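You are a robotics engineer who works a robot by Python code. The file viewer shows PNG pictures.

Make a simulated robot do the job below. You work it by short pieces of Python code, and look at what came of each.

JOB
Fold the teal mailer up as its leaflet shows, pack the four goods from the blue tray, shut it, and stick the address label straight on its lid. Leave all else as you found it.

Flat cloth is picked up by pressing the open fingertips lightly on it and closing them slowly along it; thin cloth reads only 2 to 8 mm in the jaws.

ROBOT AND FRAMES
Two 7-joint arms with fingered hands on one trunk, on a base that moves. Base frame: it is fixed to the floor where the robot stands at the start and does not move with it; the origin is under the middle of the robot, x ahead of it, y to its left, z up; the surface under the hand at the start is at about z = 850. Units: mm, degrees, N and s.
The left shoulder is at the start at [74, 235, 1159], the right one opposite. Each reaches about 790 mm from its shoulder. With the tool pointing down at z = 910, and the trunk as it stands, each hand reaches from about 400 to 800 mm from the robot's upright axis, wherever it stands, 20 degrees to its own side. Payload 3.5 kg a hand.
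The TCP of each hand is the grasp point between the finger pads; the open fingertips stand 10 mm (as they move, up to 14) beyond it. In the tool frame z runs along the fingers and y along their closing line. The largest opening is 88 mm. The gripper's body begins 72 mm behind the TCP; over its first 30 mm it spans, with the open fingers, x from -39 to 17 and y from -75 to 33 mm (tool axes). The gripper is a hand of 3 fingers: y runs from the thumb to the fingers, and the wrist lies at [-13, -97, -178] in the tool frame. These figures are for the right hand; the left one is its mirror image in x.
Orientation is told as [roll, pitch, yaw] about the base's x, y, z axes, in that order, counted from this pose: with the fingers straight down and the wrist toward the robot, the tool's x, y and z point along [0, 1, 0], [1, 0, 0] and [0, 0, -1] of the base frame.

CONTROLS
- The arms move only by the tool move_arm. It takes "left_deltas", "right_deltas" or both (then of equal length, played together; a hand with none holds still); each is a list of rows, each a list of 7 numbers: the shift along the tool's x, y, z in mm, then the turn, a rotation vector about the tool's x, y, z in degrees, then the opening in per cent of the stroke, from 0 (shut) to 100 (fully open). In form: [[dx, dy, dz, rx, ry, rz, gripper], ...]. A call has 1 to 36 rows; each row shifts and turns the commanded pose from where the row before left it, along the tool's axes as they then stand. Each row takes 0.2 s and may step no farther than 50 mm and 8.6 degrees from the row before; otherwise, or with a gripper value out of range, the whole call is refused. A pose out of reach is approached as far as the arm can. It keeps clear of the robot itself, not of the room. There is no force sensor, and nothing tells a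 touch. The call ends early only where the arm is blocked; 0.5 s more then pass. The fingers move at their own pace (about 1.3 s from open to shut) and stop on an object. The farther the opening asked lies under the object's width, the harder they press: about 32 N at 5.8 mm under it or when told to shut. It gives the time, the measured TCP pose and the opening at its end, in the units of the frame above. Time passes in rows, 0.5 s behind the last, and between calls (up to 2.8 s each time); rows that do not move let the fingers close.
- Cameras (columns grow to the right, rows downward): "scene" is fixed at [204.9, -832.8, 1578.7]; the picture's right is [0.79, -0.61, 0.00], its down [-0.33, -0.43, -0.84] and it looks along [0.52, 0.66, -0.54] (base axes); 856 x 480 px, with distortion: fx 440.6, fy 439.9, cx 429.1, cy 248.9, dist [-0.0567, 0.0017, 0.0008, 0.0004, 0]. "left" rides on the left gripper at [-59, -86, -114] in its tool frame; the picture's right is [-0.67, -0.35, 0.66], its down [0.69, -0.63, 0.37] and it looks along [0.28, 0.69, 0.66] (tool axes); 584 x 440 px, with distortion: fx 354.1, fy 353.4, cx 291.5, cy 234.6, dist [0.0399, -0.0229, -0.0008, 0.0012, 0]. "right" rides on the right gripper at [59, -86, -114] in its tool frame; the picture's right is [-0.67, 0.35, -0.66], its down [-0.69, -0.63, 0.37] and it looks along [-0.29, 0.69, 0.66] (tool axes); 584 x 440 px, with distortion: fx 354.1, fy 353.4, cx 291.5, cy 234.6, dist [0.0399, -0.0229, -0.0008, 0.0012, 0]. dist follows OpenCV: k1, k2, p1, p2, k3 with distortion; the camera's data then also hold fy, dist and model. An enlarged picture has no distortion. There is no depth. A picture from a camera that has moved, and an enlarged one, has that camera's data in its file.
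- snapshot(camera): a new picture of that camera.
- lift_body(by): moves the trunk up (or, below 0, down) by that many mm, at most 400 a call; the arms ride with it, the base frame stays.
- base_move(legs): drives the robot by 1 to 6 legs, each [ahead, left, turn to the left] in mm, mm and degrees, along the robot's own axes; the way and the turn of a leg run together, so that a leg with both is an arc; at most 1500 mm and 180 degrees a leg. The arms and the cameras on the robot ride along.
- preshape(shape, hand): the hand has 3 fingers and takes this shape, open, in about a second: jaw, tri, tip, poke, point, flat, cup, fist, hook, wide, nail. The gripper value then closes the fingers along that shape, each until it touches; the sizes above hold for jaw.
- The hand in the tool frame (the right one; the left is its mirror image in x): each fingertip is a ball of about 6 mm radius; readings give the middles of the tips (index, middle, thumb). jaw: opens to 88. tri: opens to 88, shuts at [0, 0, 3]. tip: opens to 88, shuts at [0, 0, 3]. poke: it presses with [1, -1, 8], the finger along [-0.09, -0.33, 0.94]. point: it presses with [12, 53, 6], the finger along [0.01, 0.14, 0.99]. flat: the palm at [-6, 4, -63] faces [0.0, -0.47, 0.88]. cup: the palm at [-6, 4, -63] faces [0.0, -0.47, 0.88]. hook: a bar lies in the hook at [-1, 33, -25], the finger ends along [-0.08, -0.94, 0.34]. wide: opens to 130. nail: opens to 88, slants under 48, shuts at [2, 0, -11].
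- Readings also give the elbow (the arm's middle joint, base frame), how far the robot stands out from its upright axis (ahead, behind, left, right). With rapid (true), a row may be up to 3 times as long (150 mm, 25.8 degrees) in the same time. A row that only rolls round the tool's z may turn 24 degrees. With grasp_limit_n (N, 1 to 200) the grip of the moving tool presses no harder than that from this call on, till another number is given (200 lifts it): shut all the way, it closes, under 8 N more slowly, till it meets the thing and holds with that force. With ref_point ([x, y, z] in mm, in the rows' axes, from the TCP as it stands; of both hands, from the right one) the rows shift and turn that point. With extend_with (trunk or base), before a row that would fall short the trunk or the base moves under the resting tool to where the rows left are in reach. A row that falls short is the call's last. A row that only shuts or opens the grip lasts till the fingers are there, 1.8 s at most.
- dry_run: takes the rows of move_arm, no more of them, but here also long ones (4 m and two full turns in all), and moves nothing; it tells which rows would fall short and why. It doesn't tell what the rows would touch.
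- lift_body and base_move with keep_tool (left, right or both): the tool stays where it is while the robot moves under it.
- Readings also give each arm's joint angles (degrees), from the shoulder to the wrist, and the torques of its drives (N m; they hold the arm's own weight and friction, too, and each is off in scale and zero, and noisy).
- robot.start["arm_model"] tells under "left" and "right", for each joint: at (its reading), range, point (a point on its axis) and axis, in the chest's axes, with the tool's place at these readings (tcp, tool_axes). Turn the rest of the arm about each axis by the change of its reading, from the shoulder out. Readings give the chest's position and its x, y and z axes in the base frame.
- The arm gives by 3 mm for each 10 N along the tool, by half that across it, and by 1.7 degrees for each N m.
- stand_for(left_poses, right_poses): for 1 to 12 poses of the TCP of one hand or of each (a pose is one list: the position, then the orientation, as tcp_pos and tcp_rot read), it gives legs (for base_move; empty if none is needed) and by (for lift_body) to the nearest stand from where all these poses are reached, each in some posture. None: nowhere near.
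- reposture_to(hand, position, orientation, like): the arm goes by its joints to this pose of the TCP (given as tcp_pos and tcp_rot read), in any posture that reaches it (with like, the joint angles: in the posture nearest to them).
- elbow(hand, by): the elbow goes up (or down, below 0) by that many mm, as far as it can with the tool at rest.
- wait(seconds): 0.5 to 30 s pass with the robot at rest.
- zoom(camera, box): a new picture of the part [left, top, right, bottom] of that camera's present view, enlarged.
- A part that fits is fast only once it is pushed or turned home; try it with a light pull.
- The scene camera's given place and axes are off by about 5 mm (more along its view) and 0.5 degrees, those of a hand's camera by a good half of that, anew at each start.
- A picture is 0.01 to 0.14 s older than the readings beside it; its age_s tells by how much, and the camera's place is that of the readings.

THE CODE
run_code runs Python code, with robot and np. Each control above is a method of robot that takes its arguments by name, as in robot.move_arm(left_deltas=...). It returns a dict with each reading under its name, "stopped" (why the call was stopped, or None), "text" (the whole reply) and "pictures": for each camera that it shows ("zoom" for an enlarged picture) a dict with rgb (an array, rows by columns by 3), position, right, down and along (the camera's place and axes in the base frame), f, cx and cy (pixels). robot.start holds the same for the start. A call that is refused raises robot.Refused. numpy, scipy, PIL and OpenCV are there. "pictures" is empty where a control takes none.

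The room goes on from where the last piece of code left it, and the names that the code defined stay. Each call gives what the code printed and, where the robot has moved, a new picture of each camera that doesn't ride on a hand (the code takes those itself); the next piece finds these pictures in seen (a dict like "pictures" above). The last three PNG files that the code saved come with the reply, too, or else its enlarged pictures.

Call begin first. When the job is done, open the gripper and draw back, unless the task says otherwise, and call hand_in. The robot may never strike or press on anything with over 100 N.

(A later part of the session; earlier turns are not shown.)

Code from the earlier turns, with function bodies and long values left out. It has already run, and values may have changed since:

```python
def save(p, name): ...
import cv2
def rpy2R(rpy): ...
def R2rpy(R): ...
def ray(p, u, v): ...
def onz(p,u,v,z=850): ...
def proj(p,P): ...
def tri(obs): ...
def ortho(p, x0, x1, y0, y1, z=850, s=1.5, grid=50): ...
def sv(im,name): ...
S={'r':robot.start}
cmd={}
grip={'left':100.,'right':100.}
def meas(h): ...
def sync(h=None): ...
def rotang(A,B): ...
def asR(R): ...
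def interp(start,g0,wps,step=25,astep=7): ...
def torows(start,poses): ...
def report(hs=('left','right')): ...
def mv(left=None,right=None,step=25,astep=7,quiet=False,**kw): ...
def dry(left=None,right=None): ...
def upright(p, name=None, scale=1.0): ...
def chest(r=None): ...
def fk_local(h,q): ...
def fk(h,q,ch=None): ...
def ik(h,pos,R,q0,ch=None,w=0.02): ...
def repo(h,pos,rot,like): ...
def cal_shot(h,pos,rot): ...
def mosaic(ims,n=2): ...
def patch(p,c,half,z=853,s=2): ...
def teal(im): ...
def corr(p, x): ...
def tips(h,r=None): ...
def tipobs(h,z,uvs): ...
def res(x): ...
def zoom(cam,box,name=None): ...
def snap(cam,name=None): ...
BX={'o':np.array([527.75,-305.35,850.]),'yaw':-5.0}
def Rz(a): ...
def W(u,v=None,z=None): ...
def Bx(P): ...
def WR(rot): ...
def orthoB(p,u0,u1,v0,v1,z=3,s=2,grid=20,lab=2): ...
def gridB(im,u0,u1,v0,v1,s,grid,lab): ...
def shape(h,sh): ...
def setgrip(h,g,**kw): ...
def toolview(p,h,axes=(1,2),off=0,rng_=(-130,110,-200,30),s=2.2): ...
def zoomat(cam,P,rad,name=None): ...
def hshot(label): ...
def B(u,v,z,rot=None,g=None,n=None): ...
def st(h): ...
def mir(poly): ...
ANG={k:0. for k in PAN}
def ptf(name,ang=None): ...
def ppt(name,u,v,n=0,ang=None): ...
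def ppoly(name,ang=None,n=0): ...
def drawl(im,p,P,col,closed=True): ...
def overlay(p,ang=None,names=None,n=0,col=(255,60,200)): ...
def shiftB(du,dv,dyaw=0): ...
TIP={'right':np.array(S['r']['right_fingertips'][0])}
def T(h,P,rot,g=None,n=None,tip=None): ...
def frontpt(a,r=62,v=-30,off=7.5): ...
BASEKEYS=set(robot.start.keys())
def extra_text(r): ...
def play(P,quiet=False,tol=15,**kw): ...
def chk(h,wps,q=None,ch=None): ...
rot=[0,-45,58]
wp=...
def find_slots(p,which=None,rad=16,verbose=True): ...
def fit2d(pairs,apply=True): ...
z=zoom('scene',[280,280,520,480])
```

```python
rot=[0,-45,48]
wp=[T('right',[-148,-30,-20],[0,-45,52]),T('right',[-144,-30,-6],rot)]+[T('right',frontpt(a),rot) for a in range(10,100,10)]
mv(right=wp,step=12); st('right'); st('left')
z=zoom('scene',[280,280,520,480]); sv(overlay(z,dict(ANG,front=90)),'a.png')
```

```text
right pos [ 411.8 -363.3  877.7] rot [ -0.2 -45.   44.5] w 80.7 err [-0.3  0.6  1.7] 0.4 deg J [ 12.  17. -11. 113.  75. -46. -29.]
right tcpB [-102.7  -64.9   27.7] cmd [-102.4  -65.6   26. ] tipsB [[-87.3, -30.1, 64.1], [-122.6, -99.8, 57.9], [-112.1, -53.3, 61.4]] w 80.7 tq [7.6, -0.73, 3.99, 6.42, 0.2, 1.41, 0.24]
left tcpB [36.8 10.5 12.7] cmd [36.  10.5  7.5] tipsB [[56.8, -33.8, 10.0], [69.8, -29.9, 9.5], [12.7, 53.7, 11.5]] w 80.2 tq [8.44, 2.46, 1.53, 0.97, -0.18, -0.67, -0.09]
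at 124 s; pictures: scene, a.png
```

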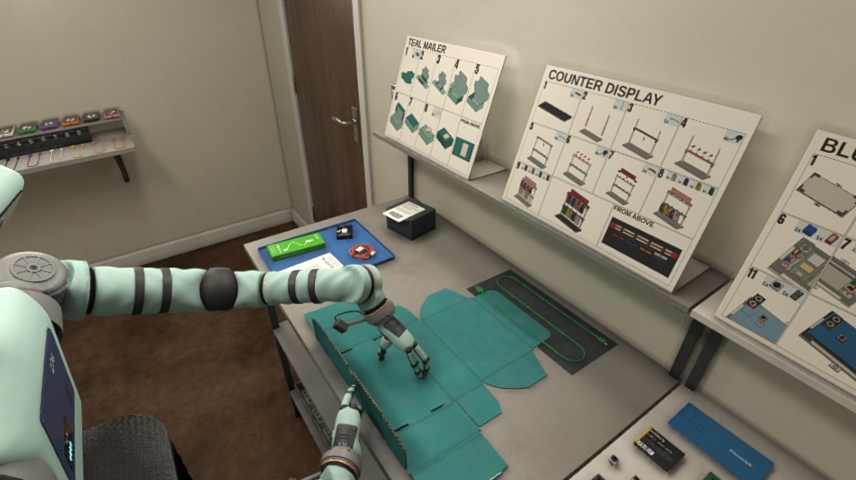

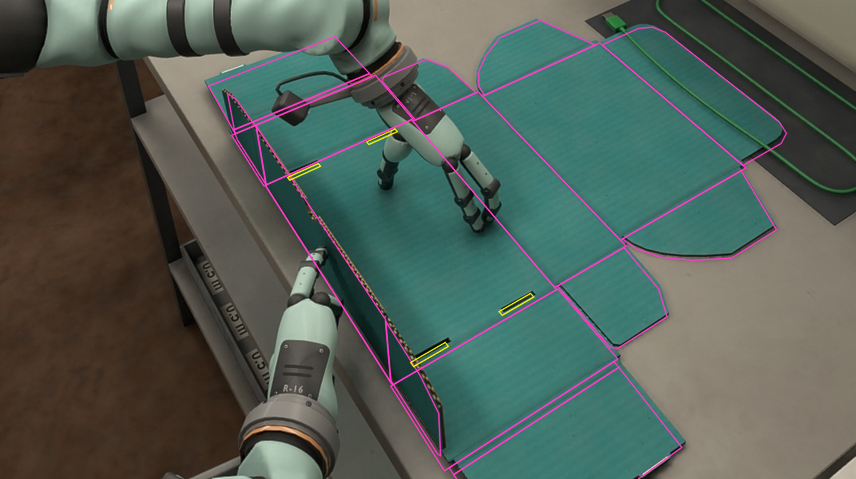

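```python
wp=[T('right',frontpt(a),rot) for a in range(80,20,-10)]
mv(right=wp,step=12)
def multi(p,name,angs,names,ang=None):
    im=np.ascontiguousarray(p['rgb'].copy()); cols=[(255,60,200),(255,255,0),(255,120,0),(80,160,255),(255,255,255)]
    for a,c in zip(angs,cols):
        for k in names: drawl(im,p,W(ppoly(k,dict(ang or ANG,**{name:a}))),c)
    return im
def fitang(name,panel,uv_pt,p,px,ang=None,lo=-30,hi=190):
    ang=ang or ANG; aa=np.arange(lo,hi,0.5)
    e=[np.linalg.norm(proj(p,W(ppt(panel,uv_pt[0],uv_pt[1],0,dict(ang,**{name:a}))))[0]-px) for a in aa]
    i=int(np.argmin(e)); print(name,aa[i],'px err %.1f'%e[i]); return aa[i]
z=zoom('scene',[280,280,520,480]); sv(multi(z,'front',[45,60,75],['eFL','eFR']),'a.png')
```

```text
right pos [ 363.4 -358.3  840.2] rot [  0.  -44.9  44. ] w 80.7 err [1.1 2.1 1.7] 0.1 deg J [  2.  16. -14. 116.  76. -41. -38.]
at 128 s; pictures: scene, a.png
```

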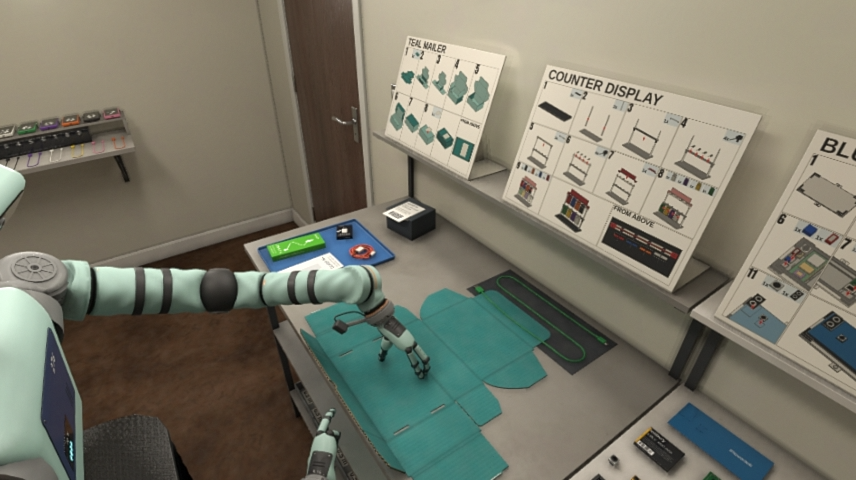

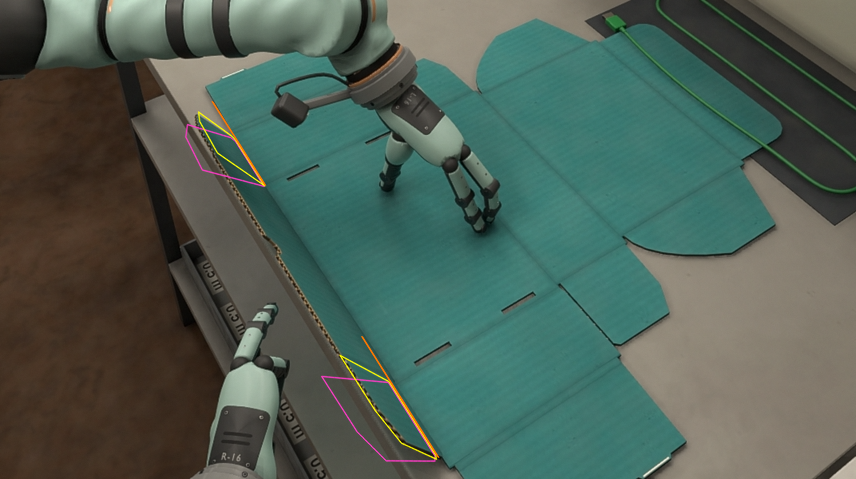

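```python
fit2d(find_slots(z))
mv(right=[T('right',frontpt(a),rot) for a in list(range(40,121,10))+[125]],step=12); st('right')
z=zoom('scene',[280,280,520,480]); sv(multi(z,'front',[115,125,135],['eFL','eFR']),'a.png')
mv(right=[T('right',frontpt(a),rot) for a in range(115,55,-10)],step=12)
z=zoom('scene',[280,280,520,480]); sv(multi(z,'front',[80,90,100],['eFL','eFR']),'b.png')
```

```text
(1, 1) 0.60 [-1.2  0.2]
(-1, 1) 0.92 [-1.2 -0.8]
(1, -1) 0.97 [ 2.2 -0.2]
(-1, -1) 0.96 [ 2.2 -1.5]
shift [ 0.5 -0.6] turn 0.80 res 0.4 -> [ 519.3 -306.4  850. ] -3.22
right pos [ 449.9 -365.1  870.3] rot [ -0.2 -45.3  45.3] w 0.0 err [-0.4  3.1  1.2] 0.5 deg J [ 18.  18. -12. 104.  81. -44. -35.]
right tcpB [-66.  -62.5  20.3] cmd [-65.5 -65.6  19.1] tipsB [[-49.5, -24.9, 60.4], [-86.0, -97.5, 50.3], [-75.5, -51.0, 54.0]] w 0.0 tq [8.56, 0.53, 4.08, 5.08, -0.04, 0.97, 0.25]
right pos [ 388.2 -364.7  866.1] rot [  0.1 -45.   44.9] w 80.7 err [ 0.2 -0.  -0.9] 0.2 deg J [  8.  18. -13. 116.  76. -44. -31.]
at 133 s; pictures: scene, a.png, b.png
```

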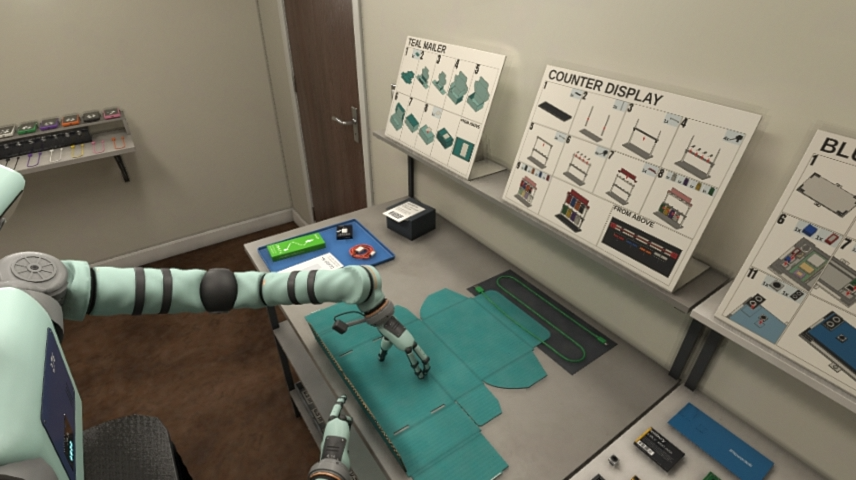

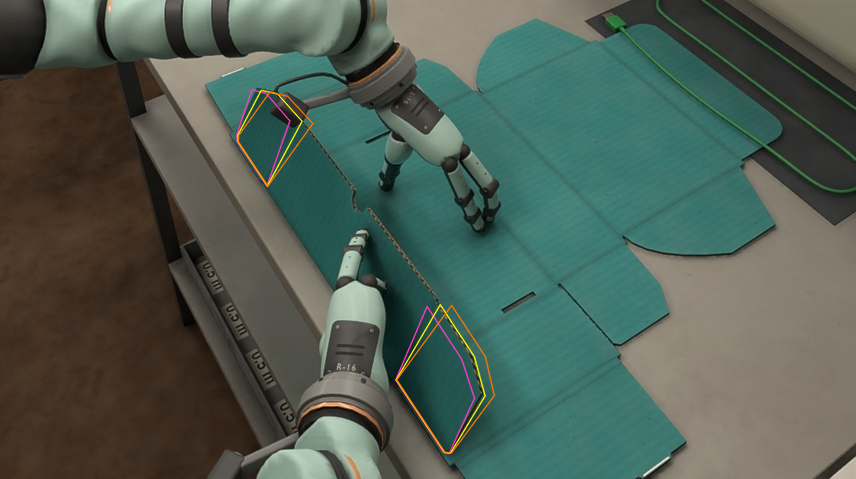

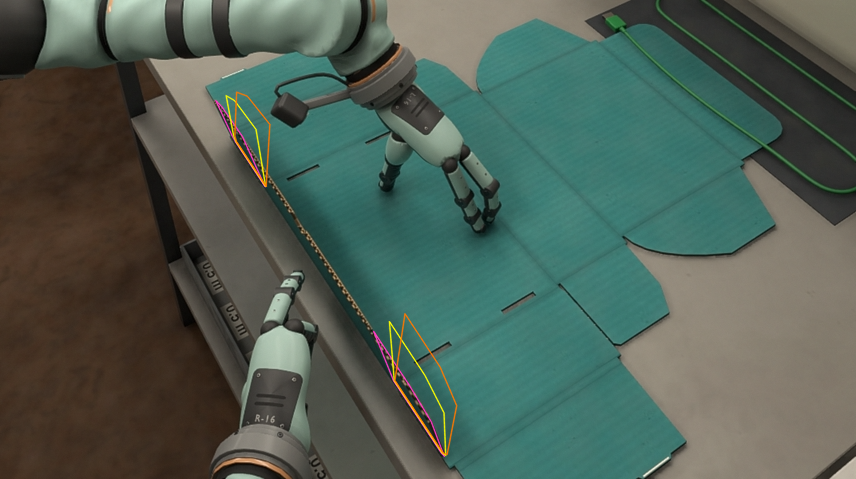

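```python
rot=[0,-28,45]
mv(right=[T('right',frontpt(60,58,-5),rot)]+[T('right',frontpt(a,58,-5),rot) for a in list(range(70,141,10))+[147]],step=12); st('right')
z=zoom('scene',[280,280,520,480]); sv(multi(z,'front',[135,145,155],['eFL','eFR']),'a.png')
mv(right=[T('right',frontpt(a,58,-5),rot) for a in range(135,60,-10)],step=12)
z=zoom('scene',[280,280,520,480]); fit2d(find_slots(z)); sv(multi(z,'front',[80,90,100],['eFL','eFR']),'b.png')
```

```text
right pos [ 455.8 -348.5  868.4] rot [ -0.1 -28.5  42.3] w 0.0 err [-2.2  0.8  4. ] 0.7 deg J [ 25.  13. -12. 106.  60. -66.  -5.]
right tcpB [-61.1 -45.6  18.4] cmd [-58.8 -46.3  14.4] tipsB [[-35.9, -1.3, 46.0], [-75.5, -72.2, 58.5], [-63.1, -26.8, 50.0]] w 0.0 tq [7.73, 0.49, 3.5, 3.61, -0.79, 0.33, 0.14]
right pos [ 382.2 -343.2  876.5] rot [  0.  -27.9  41.7] w 0.0 err [-0.1  1.9  0.6] 0.1 deg J [ 15.  13. -15. 123.  55. -72.   4.]
(1, 1) 0.48 [9.2 0.8]
(-1, 1) 0.58 [12.2  2.8]
(1, -1) 0.96 [3.8 0.5]
(-1, -1) 0.80 [4.2 2.5]
shift [6.8 1.5] turn -1.37 res 0.2 -> [ 526.2 -305.3  850. ] -4.59
at 138 s; pictures: scene, a.png, b.png
```

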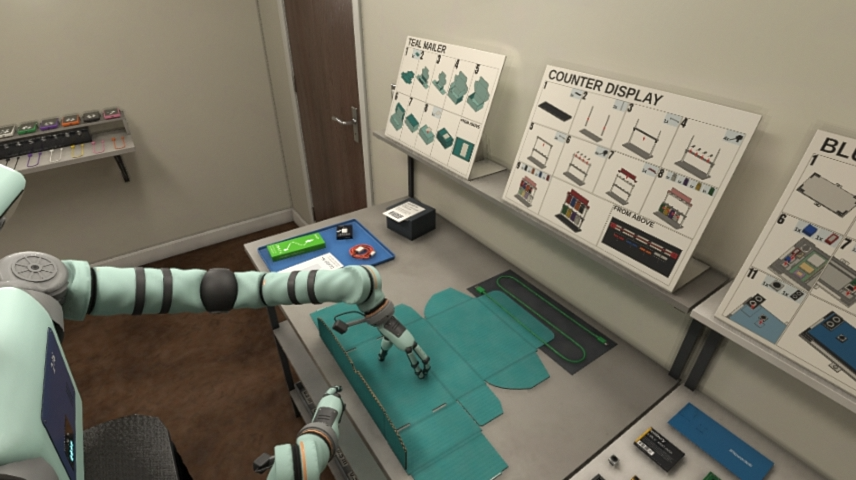

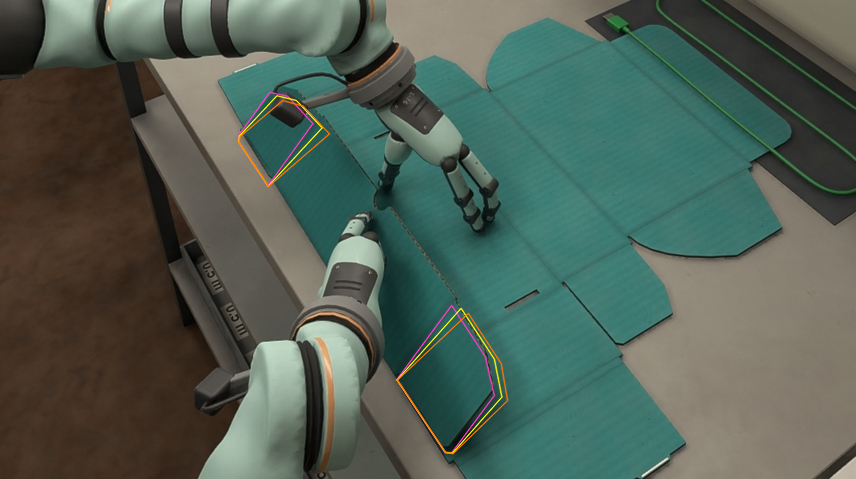

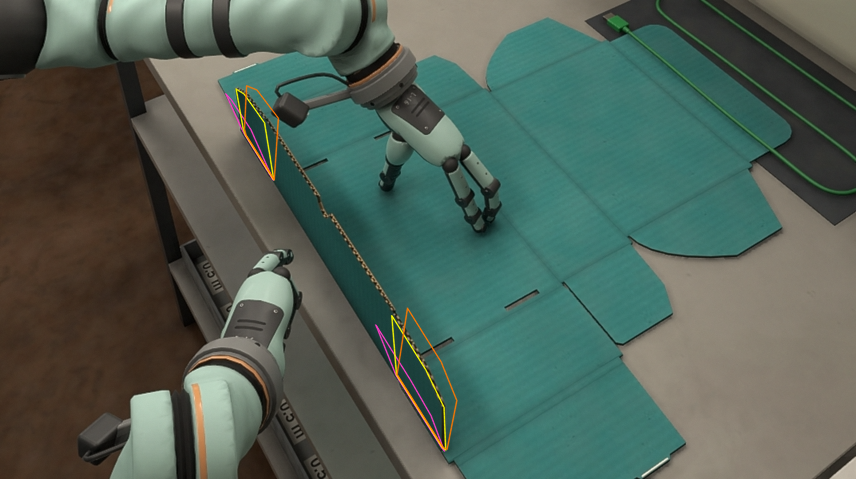

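```python
ANG['front']=91
mv(left=[B(33,10,150,[0,0,-50])],right=[T('right',[-125,-40,120],[0,-20,35]),B(-79,-60,160,[0,0,10])],quiet=True)
shape('right','jaw'); shape('left','point')
r=robot.base_move(legs=[[115,0,0]],keep_tool='right'); S['r']=r; sync(); print(r['robot x, y, heading'],r['stopped'],extra_text(r), r['left_fingertips'])
TIP['left']=np.array([-11,53.5,0.3])
wl=[T('left',[300,20,60],[0,-30,-25]),T('left',[322,20,9.5],[0,-30,-25])]
chk('left',wl); _=dry(left=wl)
wr=[B(-79,0,120,[0,0,0]),B(-79,0,50),B(-139,0,50)]; chk('right',wr); _=dry(right=wr)
```

```text
[49.8, -267.2, -3.9] None [] [[-11.6, 52.7, -0.5], [7.4, -5.4, -47.9], [-15.7, 25.4, -22.9]]
   left [263.  50.  34.] err 0.1 J [ 64.  16. -34.  49.  41. -29.  17.] elbow [ 398.  -38. 1003.] wrist [ 648. -180.  989.] d 558
   left [285.  50. -17.] err 4.1 J [ 73.   5. -16.  15.  76. -15. -46.] elbow [ 406. -106. 1036.] wrist [ 665. -182.  940.] d 590
left hand would fall short: row 2 (row 2: the arm is stretched; short by 7.0 mm and 0.0 degrees; the last pose is in reach with the trunk moved by -100.0 mm; with extend_with the robot looks for a place from which the rows are in reach)
left fingertips at the last pose, as now bent (base frame): [[847.0, -311.0, 859.0], [792.0, -256.0, 871.0], [816.0, -296.0, 865.0]]
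   right [-79.   0. 120.] err 0.1 J [  74.   28.  -57.  126.  107. -156.  159.] elbow [ 383. -575. 1058.] wrist [ 350. -304. 1148.] d 318
   right [-79.   0.  50.] err 0.1 J [  63.   26.  -62.  124.   83. -144.  145.] elbow [ 354. -581. 1000.] wrist [ 350. -304. 1078.] d 328
   right [-139.   -0.   50.] err 0.1 J [  74.   27.  -75.  133.   96. -149.  170.] elbow [ 380. -570. 1048.] wrist [ 290. -299. 1078.] d 288
every row is in reach
right fingertips at the last pose, as now bent (base frame): [[438.0, -294.0, 899.0], [438.0, -308.0, 898.0], [339.0, -291.0, 900.0]]
at 146 s; pictures: scene
```

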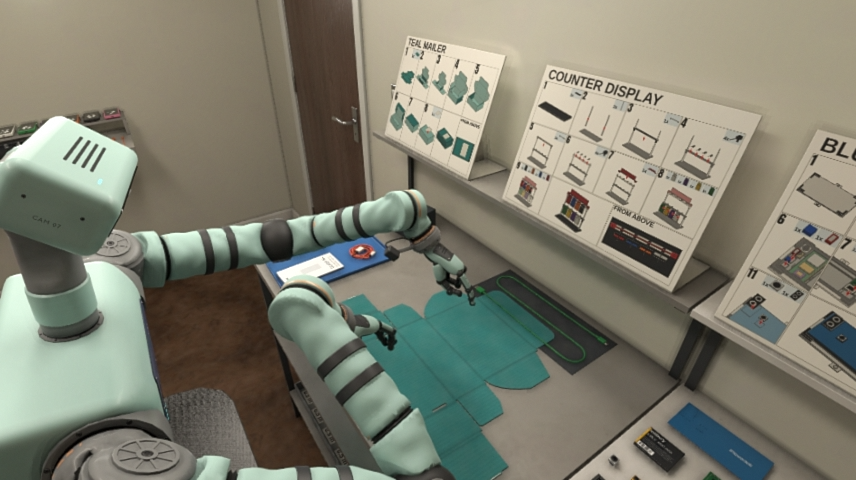

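```python
mv(right=[B(-79,-40,160,[0,0,30])],quiet=True)
r=robot.lift_body(by=-90,keep_tool='both'); S['r']=r; print(r['stopped'],extra_text(r),r['chest position'],r['chest axes'],r['stands out']); report(); sync()
wl=[T('left',[300,25,60],[0,-20,-20]),T('left',[322,25,9.5],[0,-20,-20])]
chk('left',wl); _=dry(left=wl)
wr=[B(-79,0,120,[0,0,35]),B(-79,0,50),B(-139,0,50)]; chk('right',wr); _=dry(right=wr)
z=zoom('scene',[400,250,640,420]); sv(orthoB(z,200,480,-240,200,s=2),'a.png')
```

```text
None [] [100.1, -269.9, 1051.7] [[0.9616, -0.0649, -0.2667], [0.0675, 0.9977, 0.0002], [0.2661, -0.0182, 0.9638]] [667.0, 265.0, 351.0, 414.0]
left pos [ 675.3 -305.5 1001.8] rot [  0.2  -0.2 -54.4] w 0.1 err [-1.5  0.   0.5] 0.1 deg J [  94.   31.  -35.   75.  101. -102.   36.]
right pos [ 443.9 -339.3 1012.9] rot [-0.3 -0.2 25.4] w 86.2 err [-0.3 -0.4  2.9] 0.4 deg J [  92.   44.  -34.  135.  128. -140.  122.]
   left [256.  53.  42.] err 0.1 J [ 78.  29. -38.  73.  51. -67.  47.] elbow [457.  -3. 951.] wrist [ 653. -199. 1026.] d 506
   left [278.  53.  -9.] err 0.0 J [ 78.  26. -40.  62.  48. -55.  41.] elbow [454. -20. 940.] wrist [ 675. -201.  976.] d 533
every row is in reach
left fingertips at the last pose, as now bent (base frame): [[849.0, -306.0, 858.0], [792.0, -258.0, 883.0], [818.0, -295.0, 870.0]]
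   right [-79.   0. 120.] err 0.0 J [  85.   33.  -37.  133.  116. -141.  117.] elbow [ 426. -593.  991.] wrist [ 370. -359. 1148.] d 287
   right [-79.   0.  50.] err 0.0 J [  70.   29.  -40.  136.  100. -141.  109.] elbow [ 396. -591.  911.] wrist [ 370. -359. 1078.] d 276
   right [-139.   -0.   50.] err 4.1 J [  72.   24.  -44.  144.  120. -164.  140.] elbow [ 403. -566.  910.] wrist [ 315. -351. 1079.] d 237
right hand would fall short: row 3 (row 3: joint 4, 6 at its end (1 is at the shoulder); short by 9.0 mm and 0.0 degrees; the last pose is in reach with the trunk moved by 50.0 mm; with extend_with the robot looks for a place from which the rows are in reach)
right fingertips at the last pose, as now bent (base frame): [[428.0, -265.0, 897.0], [436.0, -277.0, 896.0], [345.0, -320.0, 898.0]]
at 149 s; pictures: scene, a.png
```

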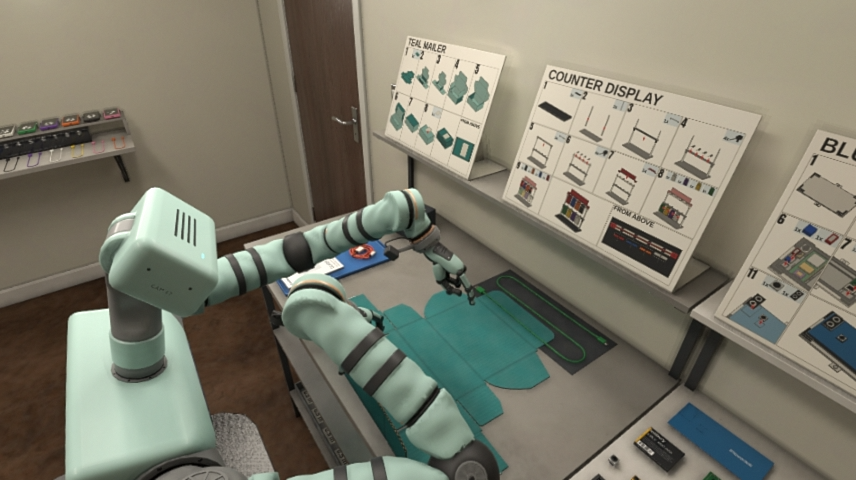

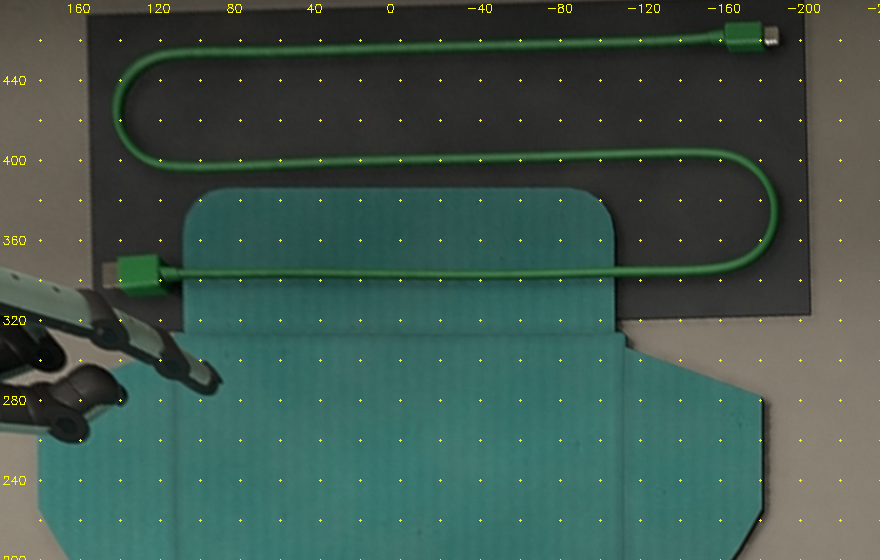

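```python
r=robot.base_move(legs=[[-35,0,0]],keep_tool='both'); S['r']=r; sync()
r=robot.elbow(hand='right',by=90); S['r']=r; print(r['right_elbow'],r['right_joint angles'],extra_text(r)); sync()
mv(left=[T('left',[325,25,60],[0,-20,-20]),T('left',[331,25,13],[0,-20,-20])]); st('left')
setgrip('right',35)
mv(right=[B(-85,-3,120,[0,0,25]),B(-85,-3,50)]); print(S['r']['right_elbow']); st('right')
sv(mosaic([snap('left'),snap('right')]),'a.png')
```

```text
[353.8, -667.6, 1118.2] [104.7, 58.0, -50.7, 129.5, 113.9, -108.1, 100.5] []
left pos [ 815.8 -274.2  846.2] rot [  0.1 -20.1 -24.7] w 0.1 err [-1.1  1.7  1.2] 0.2 deg J [ 85.  21. -38.  44.  52. -48.  28.]
left tcpB [286.2  54.2  -3.8] cmd [287.4  52.6  -5. ] tipsB [[328.5, 26.4, 14.8], [268.5, 68.5, 39.3], [295.8, 33.9, 26.4]] w 0.1 tq [16.41, 4.54, 4.47, 3.47, -0.07, 0.36, -0.02]
right pos [ 443.1 -303.5  903. ] rot [ 0.1  0.1 20.5] w 31.9 err [ 1.9 -2.   3. ] 0.2 deg J [  97.   47.  -65.  132.   92. -107.  115.]
[381.0, -633.7, 1061.0]
right tcpB [-83.   -4.8  53. ] cmd [-85.  -3.  50.] tipsB [[-65.6, 8.5, 49.9], [-59.9, -3.9, 50.3], [-102.4, -14.3, 51.4]] w 31.9 tq [11.03, 1.89, 5.95, 0.61, -0.27, 0.05, 0.1]
at 158 s; pictures: scene, a.png
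```

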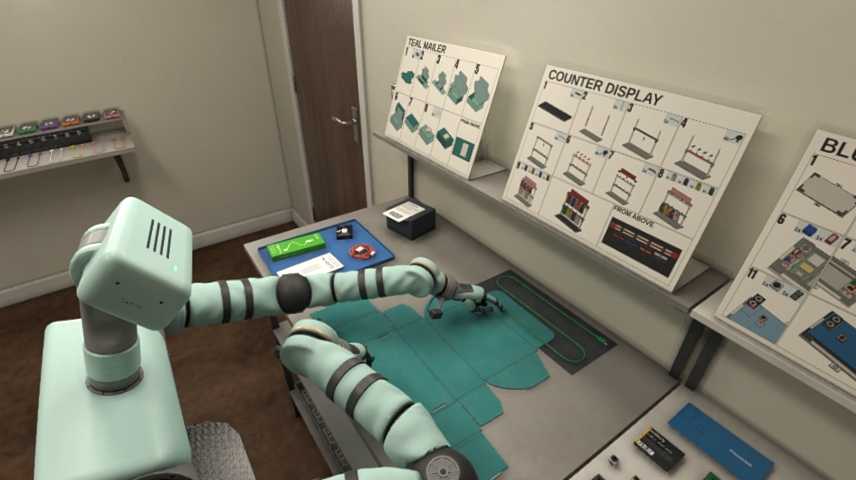

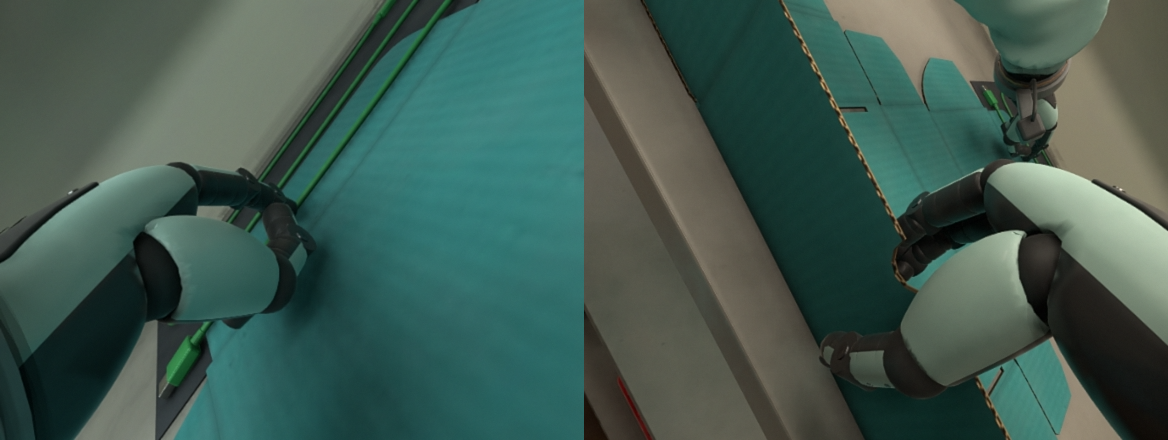

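```python
mv(left=[T('left',[335,25,8.6],[0,-20,-20])],quiet=True); st('left')
mv(right=[B(-92,-3,45,[0,0,15]),B(-120,-3,45)],step=6,quiet=True); st('right'); st('left')
z=zoom('scene',[400,250,640,420]); sv(orthoB(z,200,480,-240,200,s=2),'a.png')
```

```text
left tcpB [289.2  53.9  -7.8] cmd [291.4  52.6  -9.4] tipsB [[331.6, 26.0, 10.8], [271.5, 68.1, 35.3], [298.8, 33.6, 22.4]] w 0.1 tq [16.14, 3.99, 3.94, 3.36, -0.14, 0.42, 0.03]
right tcpB [-117.1   -1.9   44.8] cmd [-120.   -3.   45.] tipsB [[-97.0, 8.6, 41.2], [-94.2, -5.1, 42.2], [-137.9, -7.7, 43.2]] w 31.2 tq [11.65, 0.36, 5.35, 0.56, 0.05, 0.06, 0.12]
left tcpB [289.2  54.   -7.7] cmd [291.4  52.6  -9.4] tipsB [[331.5, 26.0, 10.9], [271.5, 68.3, 35.4], [298.8, 33.7, 22.5]] w 80.7 tq [16.23, 4.11, 4.06, 2.59, -0.18, 0.31, -0.03]
at 161 s; pictures: scene, a.png
```

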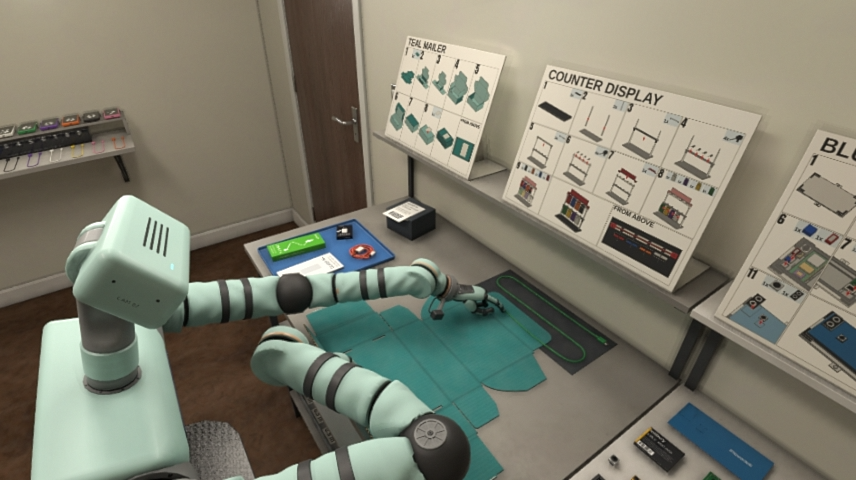

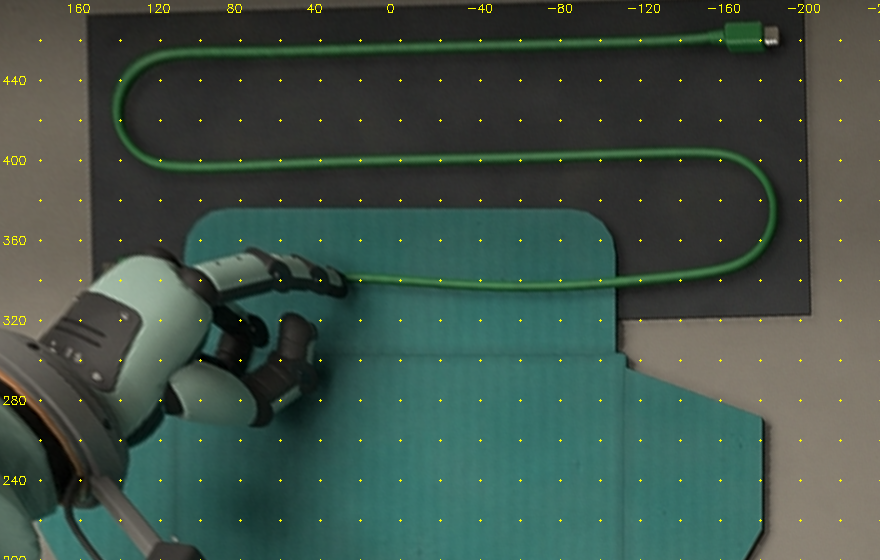

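```python
mv(right=[B(-145,-3,45,[0,0,20])],step=6,quiet=True); st('right'); print(S['r']['right_joint angles'],S['r']['right_elbow'])
z=zoom('scene',[400,250,640,420]); sv(orthoB(z,200,480,-240,200,s=2),'a.png')
```

```text
right tcpB [-143.7   -1.7   46.1] cmd [-145.   -3.   45.] tipsB [[-126.1, 9.8, 43.1], [-120.6, -2.9, 43.5], [-163.9, -9.3, 44.5]] w 32.0 tq [10.31, 1.33, 5.48, 0.63, 0.09, 0.16, 0.05]
[104.1, 43.2, -72.2, 141.6, 97.2, -116.0, 139.8] [391.2, -603.9, 1087.2]
at 162 s; pictures: scene, a.png
```

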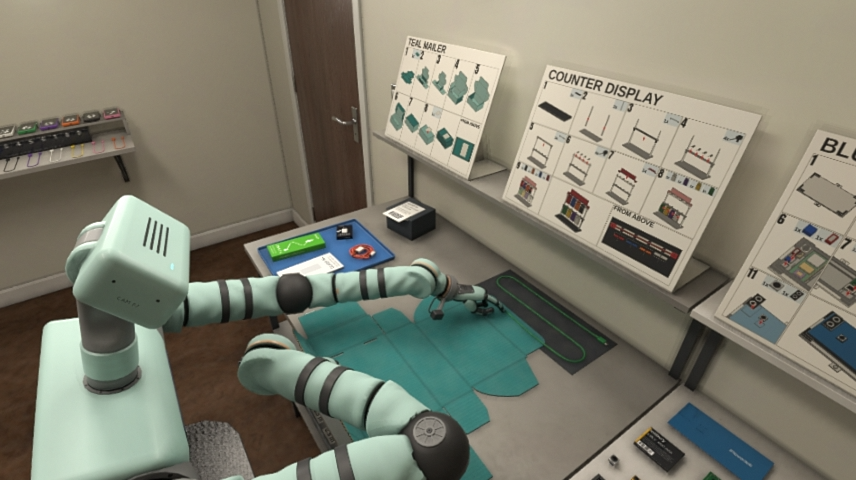

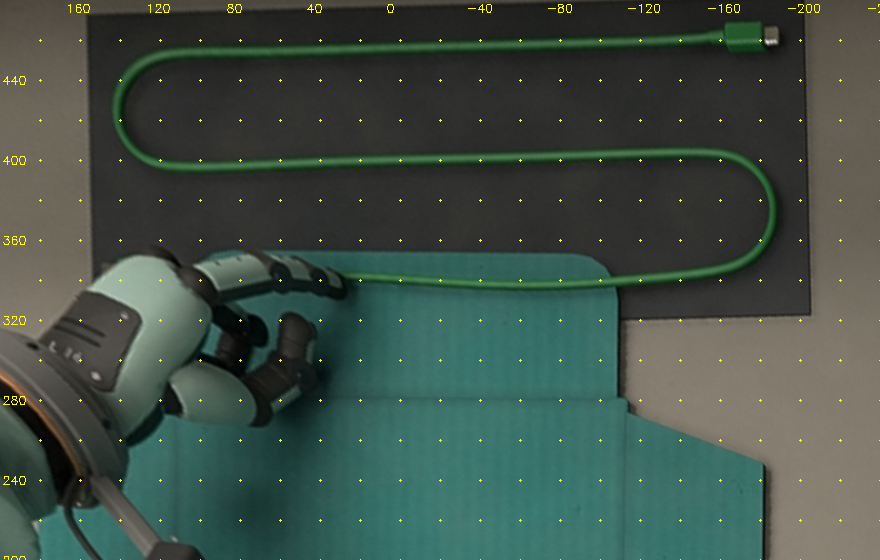

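```python
mv(right=[B(-152,-3,45,[0,12,25]),B(-178,-3,45,[0,18,30])],step=6,quiet=True); st('right'); print(S['r']['right_joint angles'],S['r']['right_elbow'])
mv(left=[T('left',[325,25,15],[0,-20,-20]),T('left',[300,60,120],[0,-10,-20])],quiet=True)
z=zoom('scene',[400,250,640,420]); sv(orthoB(z,200,480,-240,200,s=2),'a.png')
```

```text
right tcpB [-175.8   -4.    45.5] cmd [-178.   -3.   45.] tipsB [[-162.3, 9.0, 35.2], [-154.5, -1.9, 36.4], [-193.8, -14.8, 50.6]] w 31.0 tq [11.34, 1.55, 5.55, 0.57, -0.03, 0.08, 0.06]
[102.7, 42.0, -66.7, 134.8, 114.1, -110.2, 121.0] [396.2, -597.7, 1081.1]
at 166 s; pictures: scene, a.png
```

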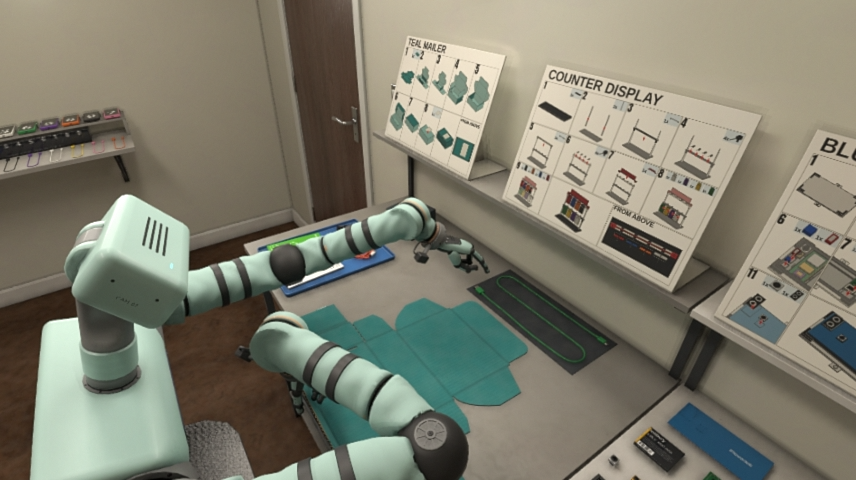

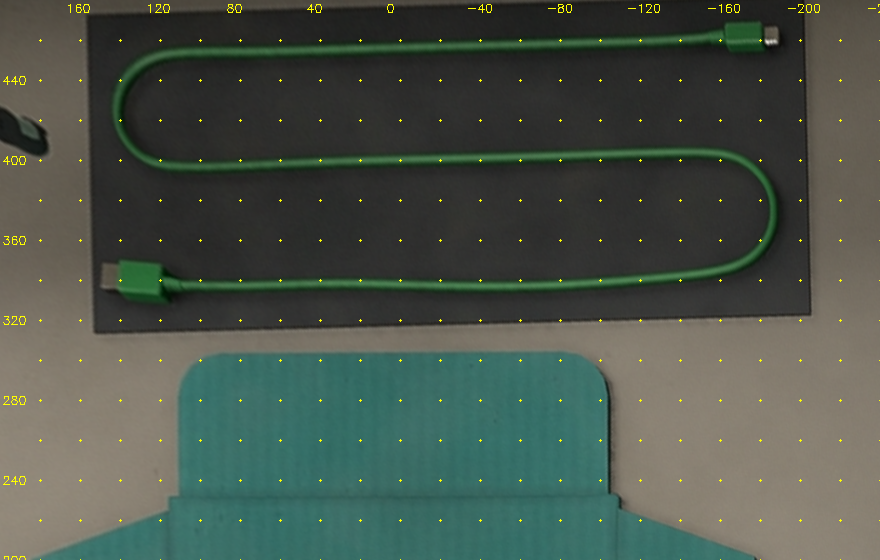

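```python
mv(right=[B(-184,-3,47),B(-180,-3,130)],quiet=True)
mv(right=[B(-60,-300,170,[0,0,20])],left=[B(100,150,190,[0,0,-20])],quiet=True)
shape('left','jaw')
r=robot.lift_body(by=85,keep_tool='both'); S['r']=r
r=robot.base_move(legs=[[-55,30,0]]); S['r']=r; sync(); print(r['robot x, y, heading'],r['chest position'])
r=robot.elbow(hand='right',by=-200); S['r']=r; sync(); print(r['right_elbow'],r['right_joint angles'])
shiftB(-83,0)
z=zoom('scene',[250,280,490,480]); fit2d(find_slots(z)); sv(overlay(z),'a.png')
```

```text
[-41.2, -227.7, -4.0] [-25.5, -231.0, 1142.6]
[124.3, -711.8, 998.2] [33.1, 54.2, 9.9, 124.3, 108.6, -126.3, 62.1]
(1, 1) 0.85 [-4.8  3.8]
(-1, 1) 0.85 [-3.8  3.2]
(1, -1) 0.28 [12.2 10.5]
(-1, -1) 0.27 [ 7.5 -6.2]
shift [-3.4  3.5] turn 0.46 res 0.5 -> [ 440.3 -294.9  850. ] -4.13
at 177 s; pictures: scene, a.png
```

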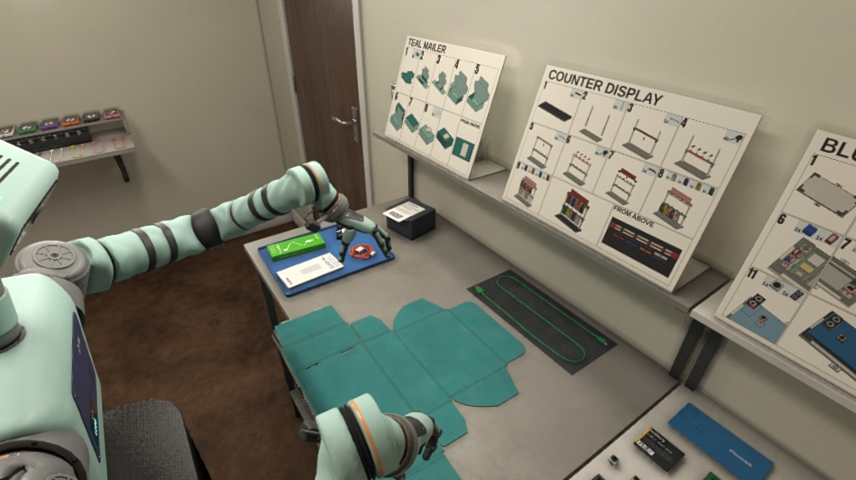

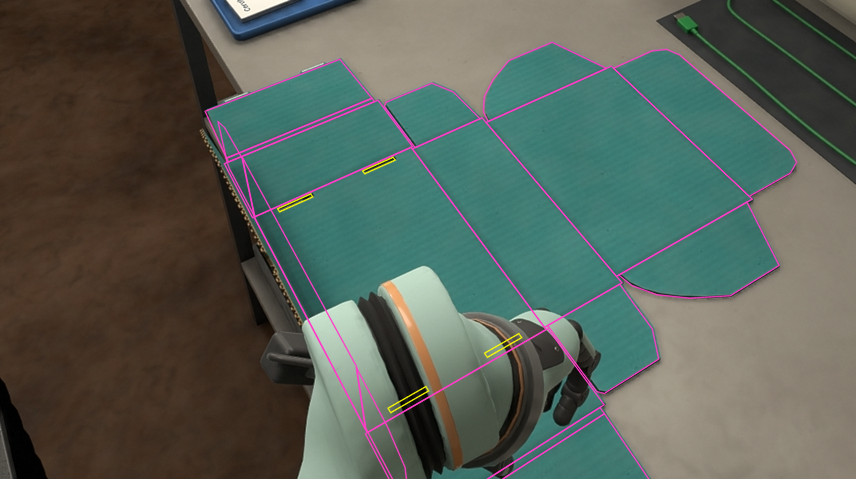

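```python
mv(right=[B(-60,-400,170,[0,0,20])],quiet=True)
z=zoom('scene',[240,310,390,480]); a=multi(z,'front',[60,70,80],['front','eFL'])
robot.wait(seconds=30); S['r']=robot.wait(seconds=30)
z=zoom('scene',[240,310,390,480]); b=multi(z,'front',[60,70,80],['front','eFL'])
sv(mosaic([a[:,150:700],b[:,150:700]]),'a.png')
```

```text
at 240 s; pictures: scene, a.png
```

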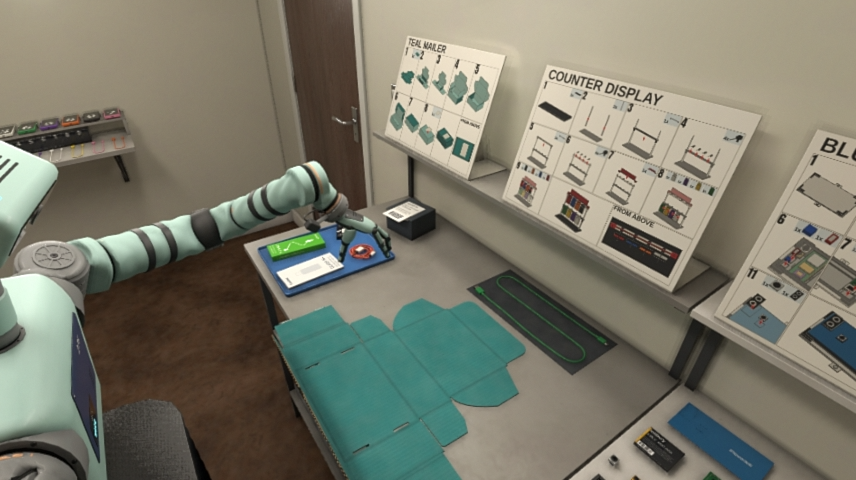

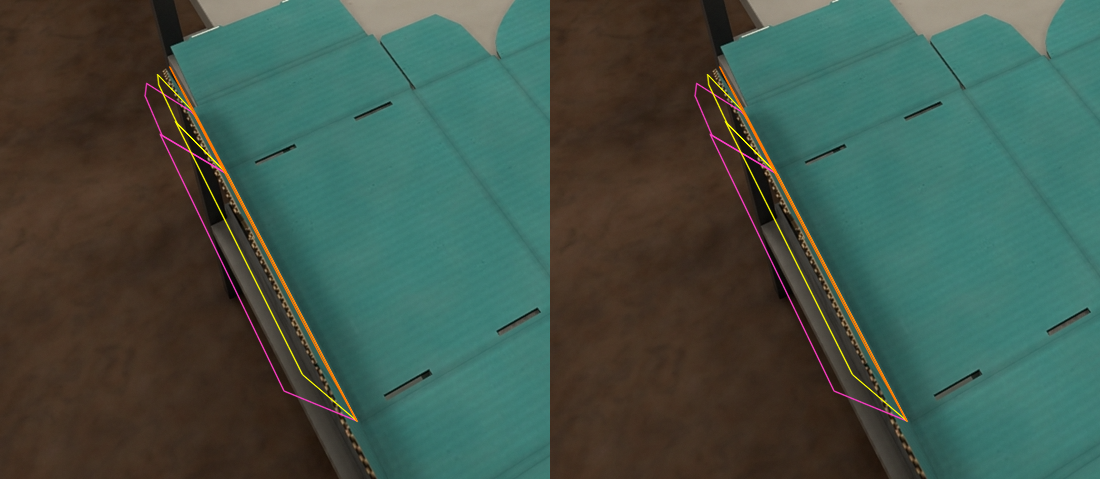

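```python
ANG['front']=76
z=zoom('scene',[250,280,490,480]); fit2d(find_slots(z,verbose=False))
gp=ppt('front',-79-38,0,0); print(gp)
w1=[B(-110,20,170,[0,-12,0],40),B(gp[0]-16,0,gp[2]+65,[0,-12,0]),B(gp[0],0,gp[2],[0,-12,0])]
def posed(o,yaw,P,rot):
    return (np.array(P,float)@Rz(yaw).T+np.array([o[0],o[1],850.]), Rz(yaw)@asR(rot))
stages=[((440,-270),-34),((465,-230),-64),((490,-200),-93)]
w2=[posed(o,y,gp,[0,-12,0]) for o,y in stages]
chk('left',w1+w2); _=dry(left=w1+w2)
```

```text
shift [ 0.4 -0.3] turn 0.18 res 0.5 -> [ 440.7 -295.3  850. ] -3.95
[-88.2   0.   38.4]
   left [-110.   20.  170.] err 0.2 J [ 112.   33.  -83.  133.  103. -127.  168.] elbow [ 338.   -4. 1248.] wrist [ 202. -246. 1174.] d 287
   left [-104.    0.  103.] err 0.0 J [ 105.   25.  -90.  128.   92. -127.  170.] elbow [ 348.  -32. 1194.] wrist [ 206. -266. 1107.] d 311
   left [-88.   0.  38.] err 0.0 J [  96.   23.  -96.  122.   78. -122.  166.] elbow [ 350.  -30. 1142.] wrist [ 222. -268. 1042.] d 337
   left [-79.  69.  38.] err 0.2 J [  99.   49. -108.  135.   37.  -74.  127.] elbow [ 332.  100. 1190.] wrist [ 265. -137. 1042.] d 279
   left [-24. 143.  38.] err 0.1 J [ 105.   66. -121.  118.    4.   -7.   94.] elbow [ 287.  170. 1230.] wrist [ 380.  -27. 1042.] d 352
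   left [ 41. 187.  38.] err 0.2 J [ 101.   58. -119.   83.  -14.   50.   64.] elbow [ 311.  141. 1205.] wrist [ 514.   19. 1042.] d 479
every row is in reach
left fingertips at the last pose, as now bent (base frame): [[489.0, -161.0, 896.0], [503.0, -162.0, 895.0], [499.0, -63.0, 876.0]]
at 240 s; pictures: scene, 217_zoom.png
```

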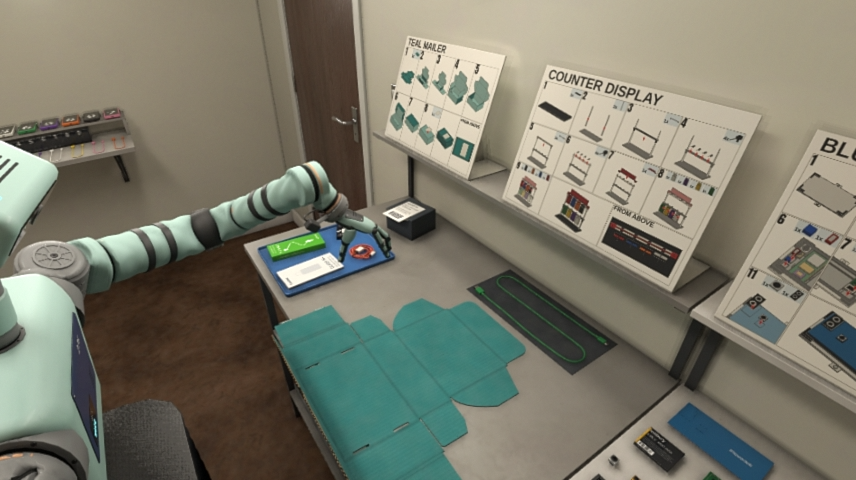

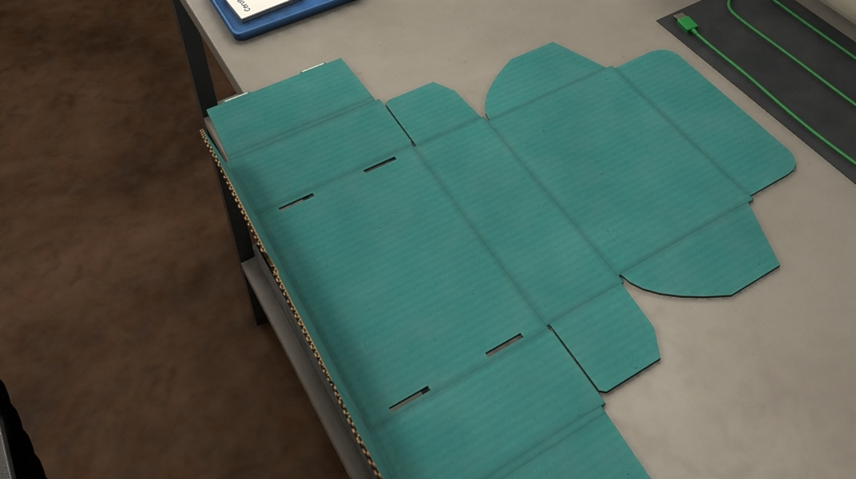

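```python
mv(left=w1); setgrip('left',0); st('left')
mv(left=w2[:1],step=12,astep=3); st('left')
old=dict(BX); BX['o']=np.array([440,-270,850.]); BX['yaw']=-34
z=snap('scene'); sv(overlay(zoom('scene',[250,260,560,480])),'a.png')
```

```text
left pos [ 354.  -289.5  886.7] rot [  0.2 -12.   -4.1] w 34.6 err [ 1.3 -0.3 -1.7] 0.2 deg J [  87.   23.  -88.  122.   78. -132.  164.]
left tcpB [-86.5  -0.6  37. ] cmd [-88.2   0.   38.4] tipsB [[-83.9, -5.7, 34.8], [-82.3, 8.2, 34.3], [-92.9, -0.4, 33.9]] w 0.1 tq [11.72, 2.59, 6.31, 1.29, -0.44, -0.34, 0.04]
left pos [ 368.7 -221.6  887.1] rot [ -0.3 -12.1 -33.9] w 0.1 err [ 1.8 -0.9 -1.3] 0.3 deg J [ 84.  52. -92. 136.  41. -80. 114.]
left tcpB [-76.9  68.5  37.1] cmd [-78.8  69.3  38.4] tipsB [[-76.8, 62.5, 33.9], [-71.9, 75.7, 34.0], [-82.6, 69.4, 34.0]] w 0.1 tq [10.65, 3.83, 6.27, 0.92, -0.5, 0.01, -0.04]
at 249 s; pictures: scene, a.png
```

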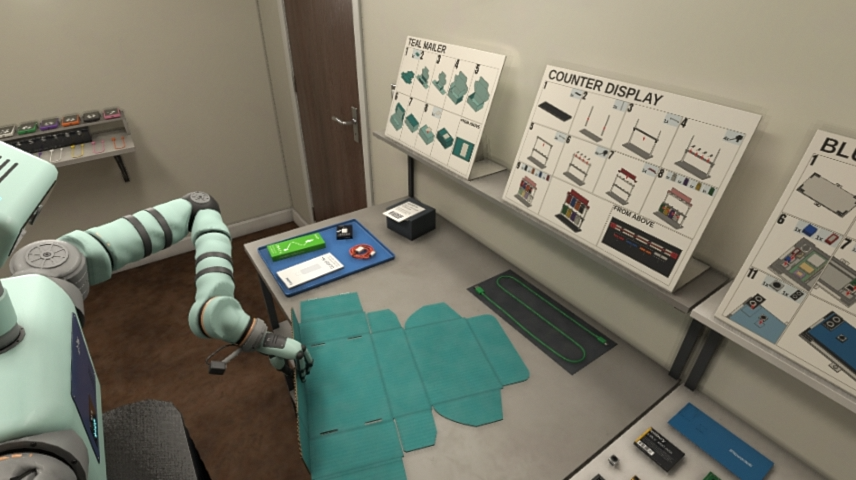

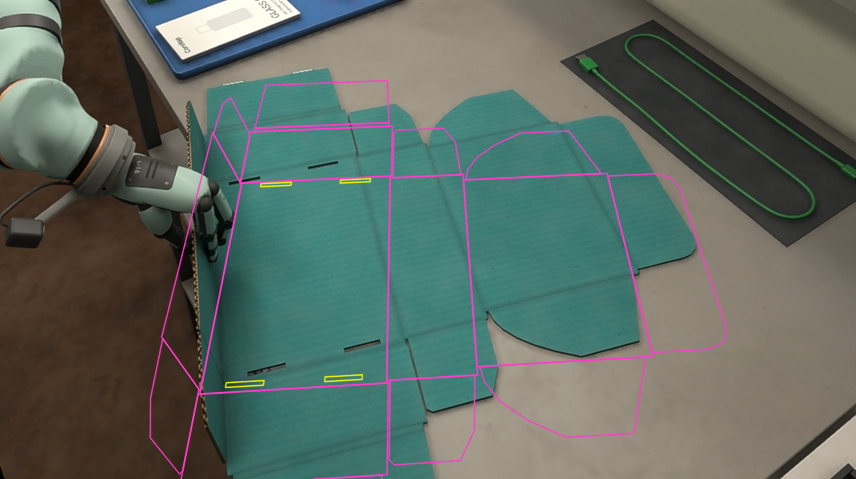

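```python
def setpose_from(p,pairs):
    # pairs: (u,v,z) on the box, pixel
    fit2d([(np.array(a[:2],float),Bx(onz(p,px[0],px[1],850+a[2]))[:2]) for a,px in pairs])
w=[posed((445,-262),-49,gp,[0,-12,0]),posed((465,-240),-68,gp,[0,-12,0])]
mv(left=w,step=12,astep=3)
BX['o']=np.array([465,-240,850.]); BX['yaw']=-56
z=zoom('scene',[250,260,560,480]); sv(overlay(z),'a.png')
```

```text
left pos [ 434.2 -158.2  889.4] rot [ -0.1 -12.1 -67.7] w 0.1 err [2.2 0.  1. ] 0.3 deg J [ 104.   65. -119.  116.   36.   -3.   57.]
at 252 s; pictures: scene, a.png
```

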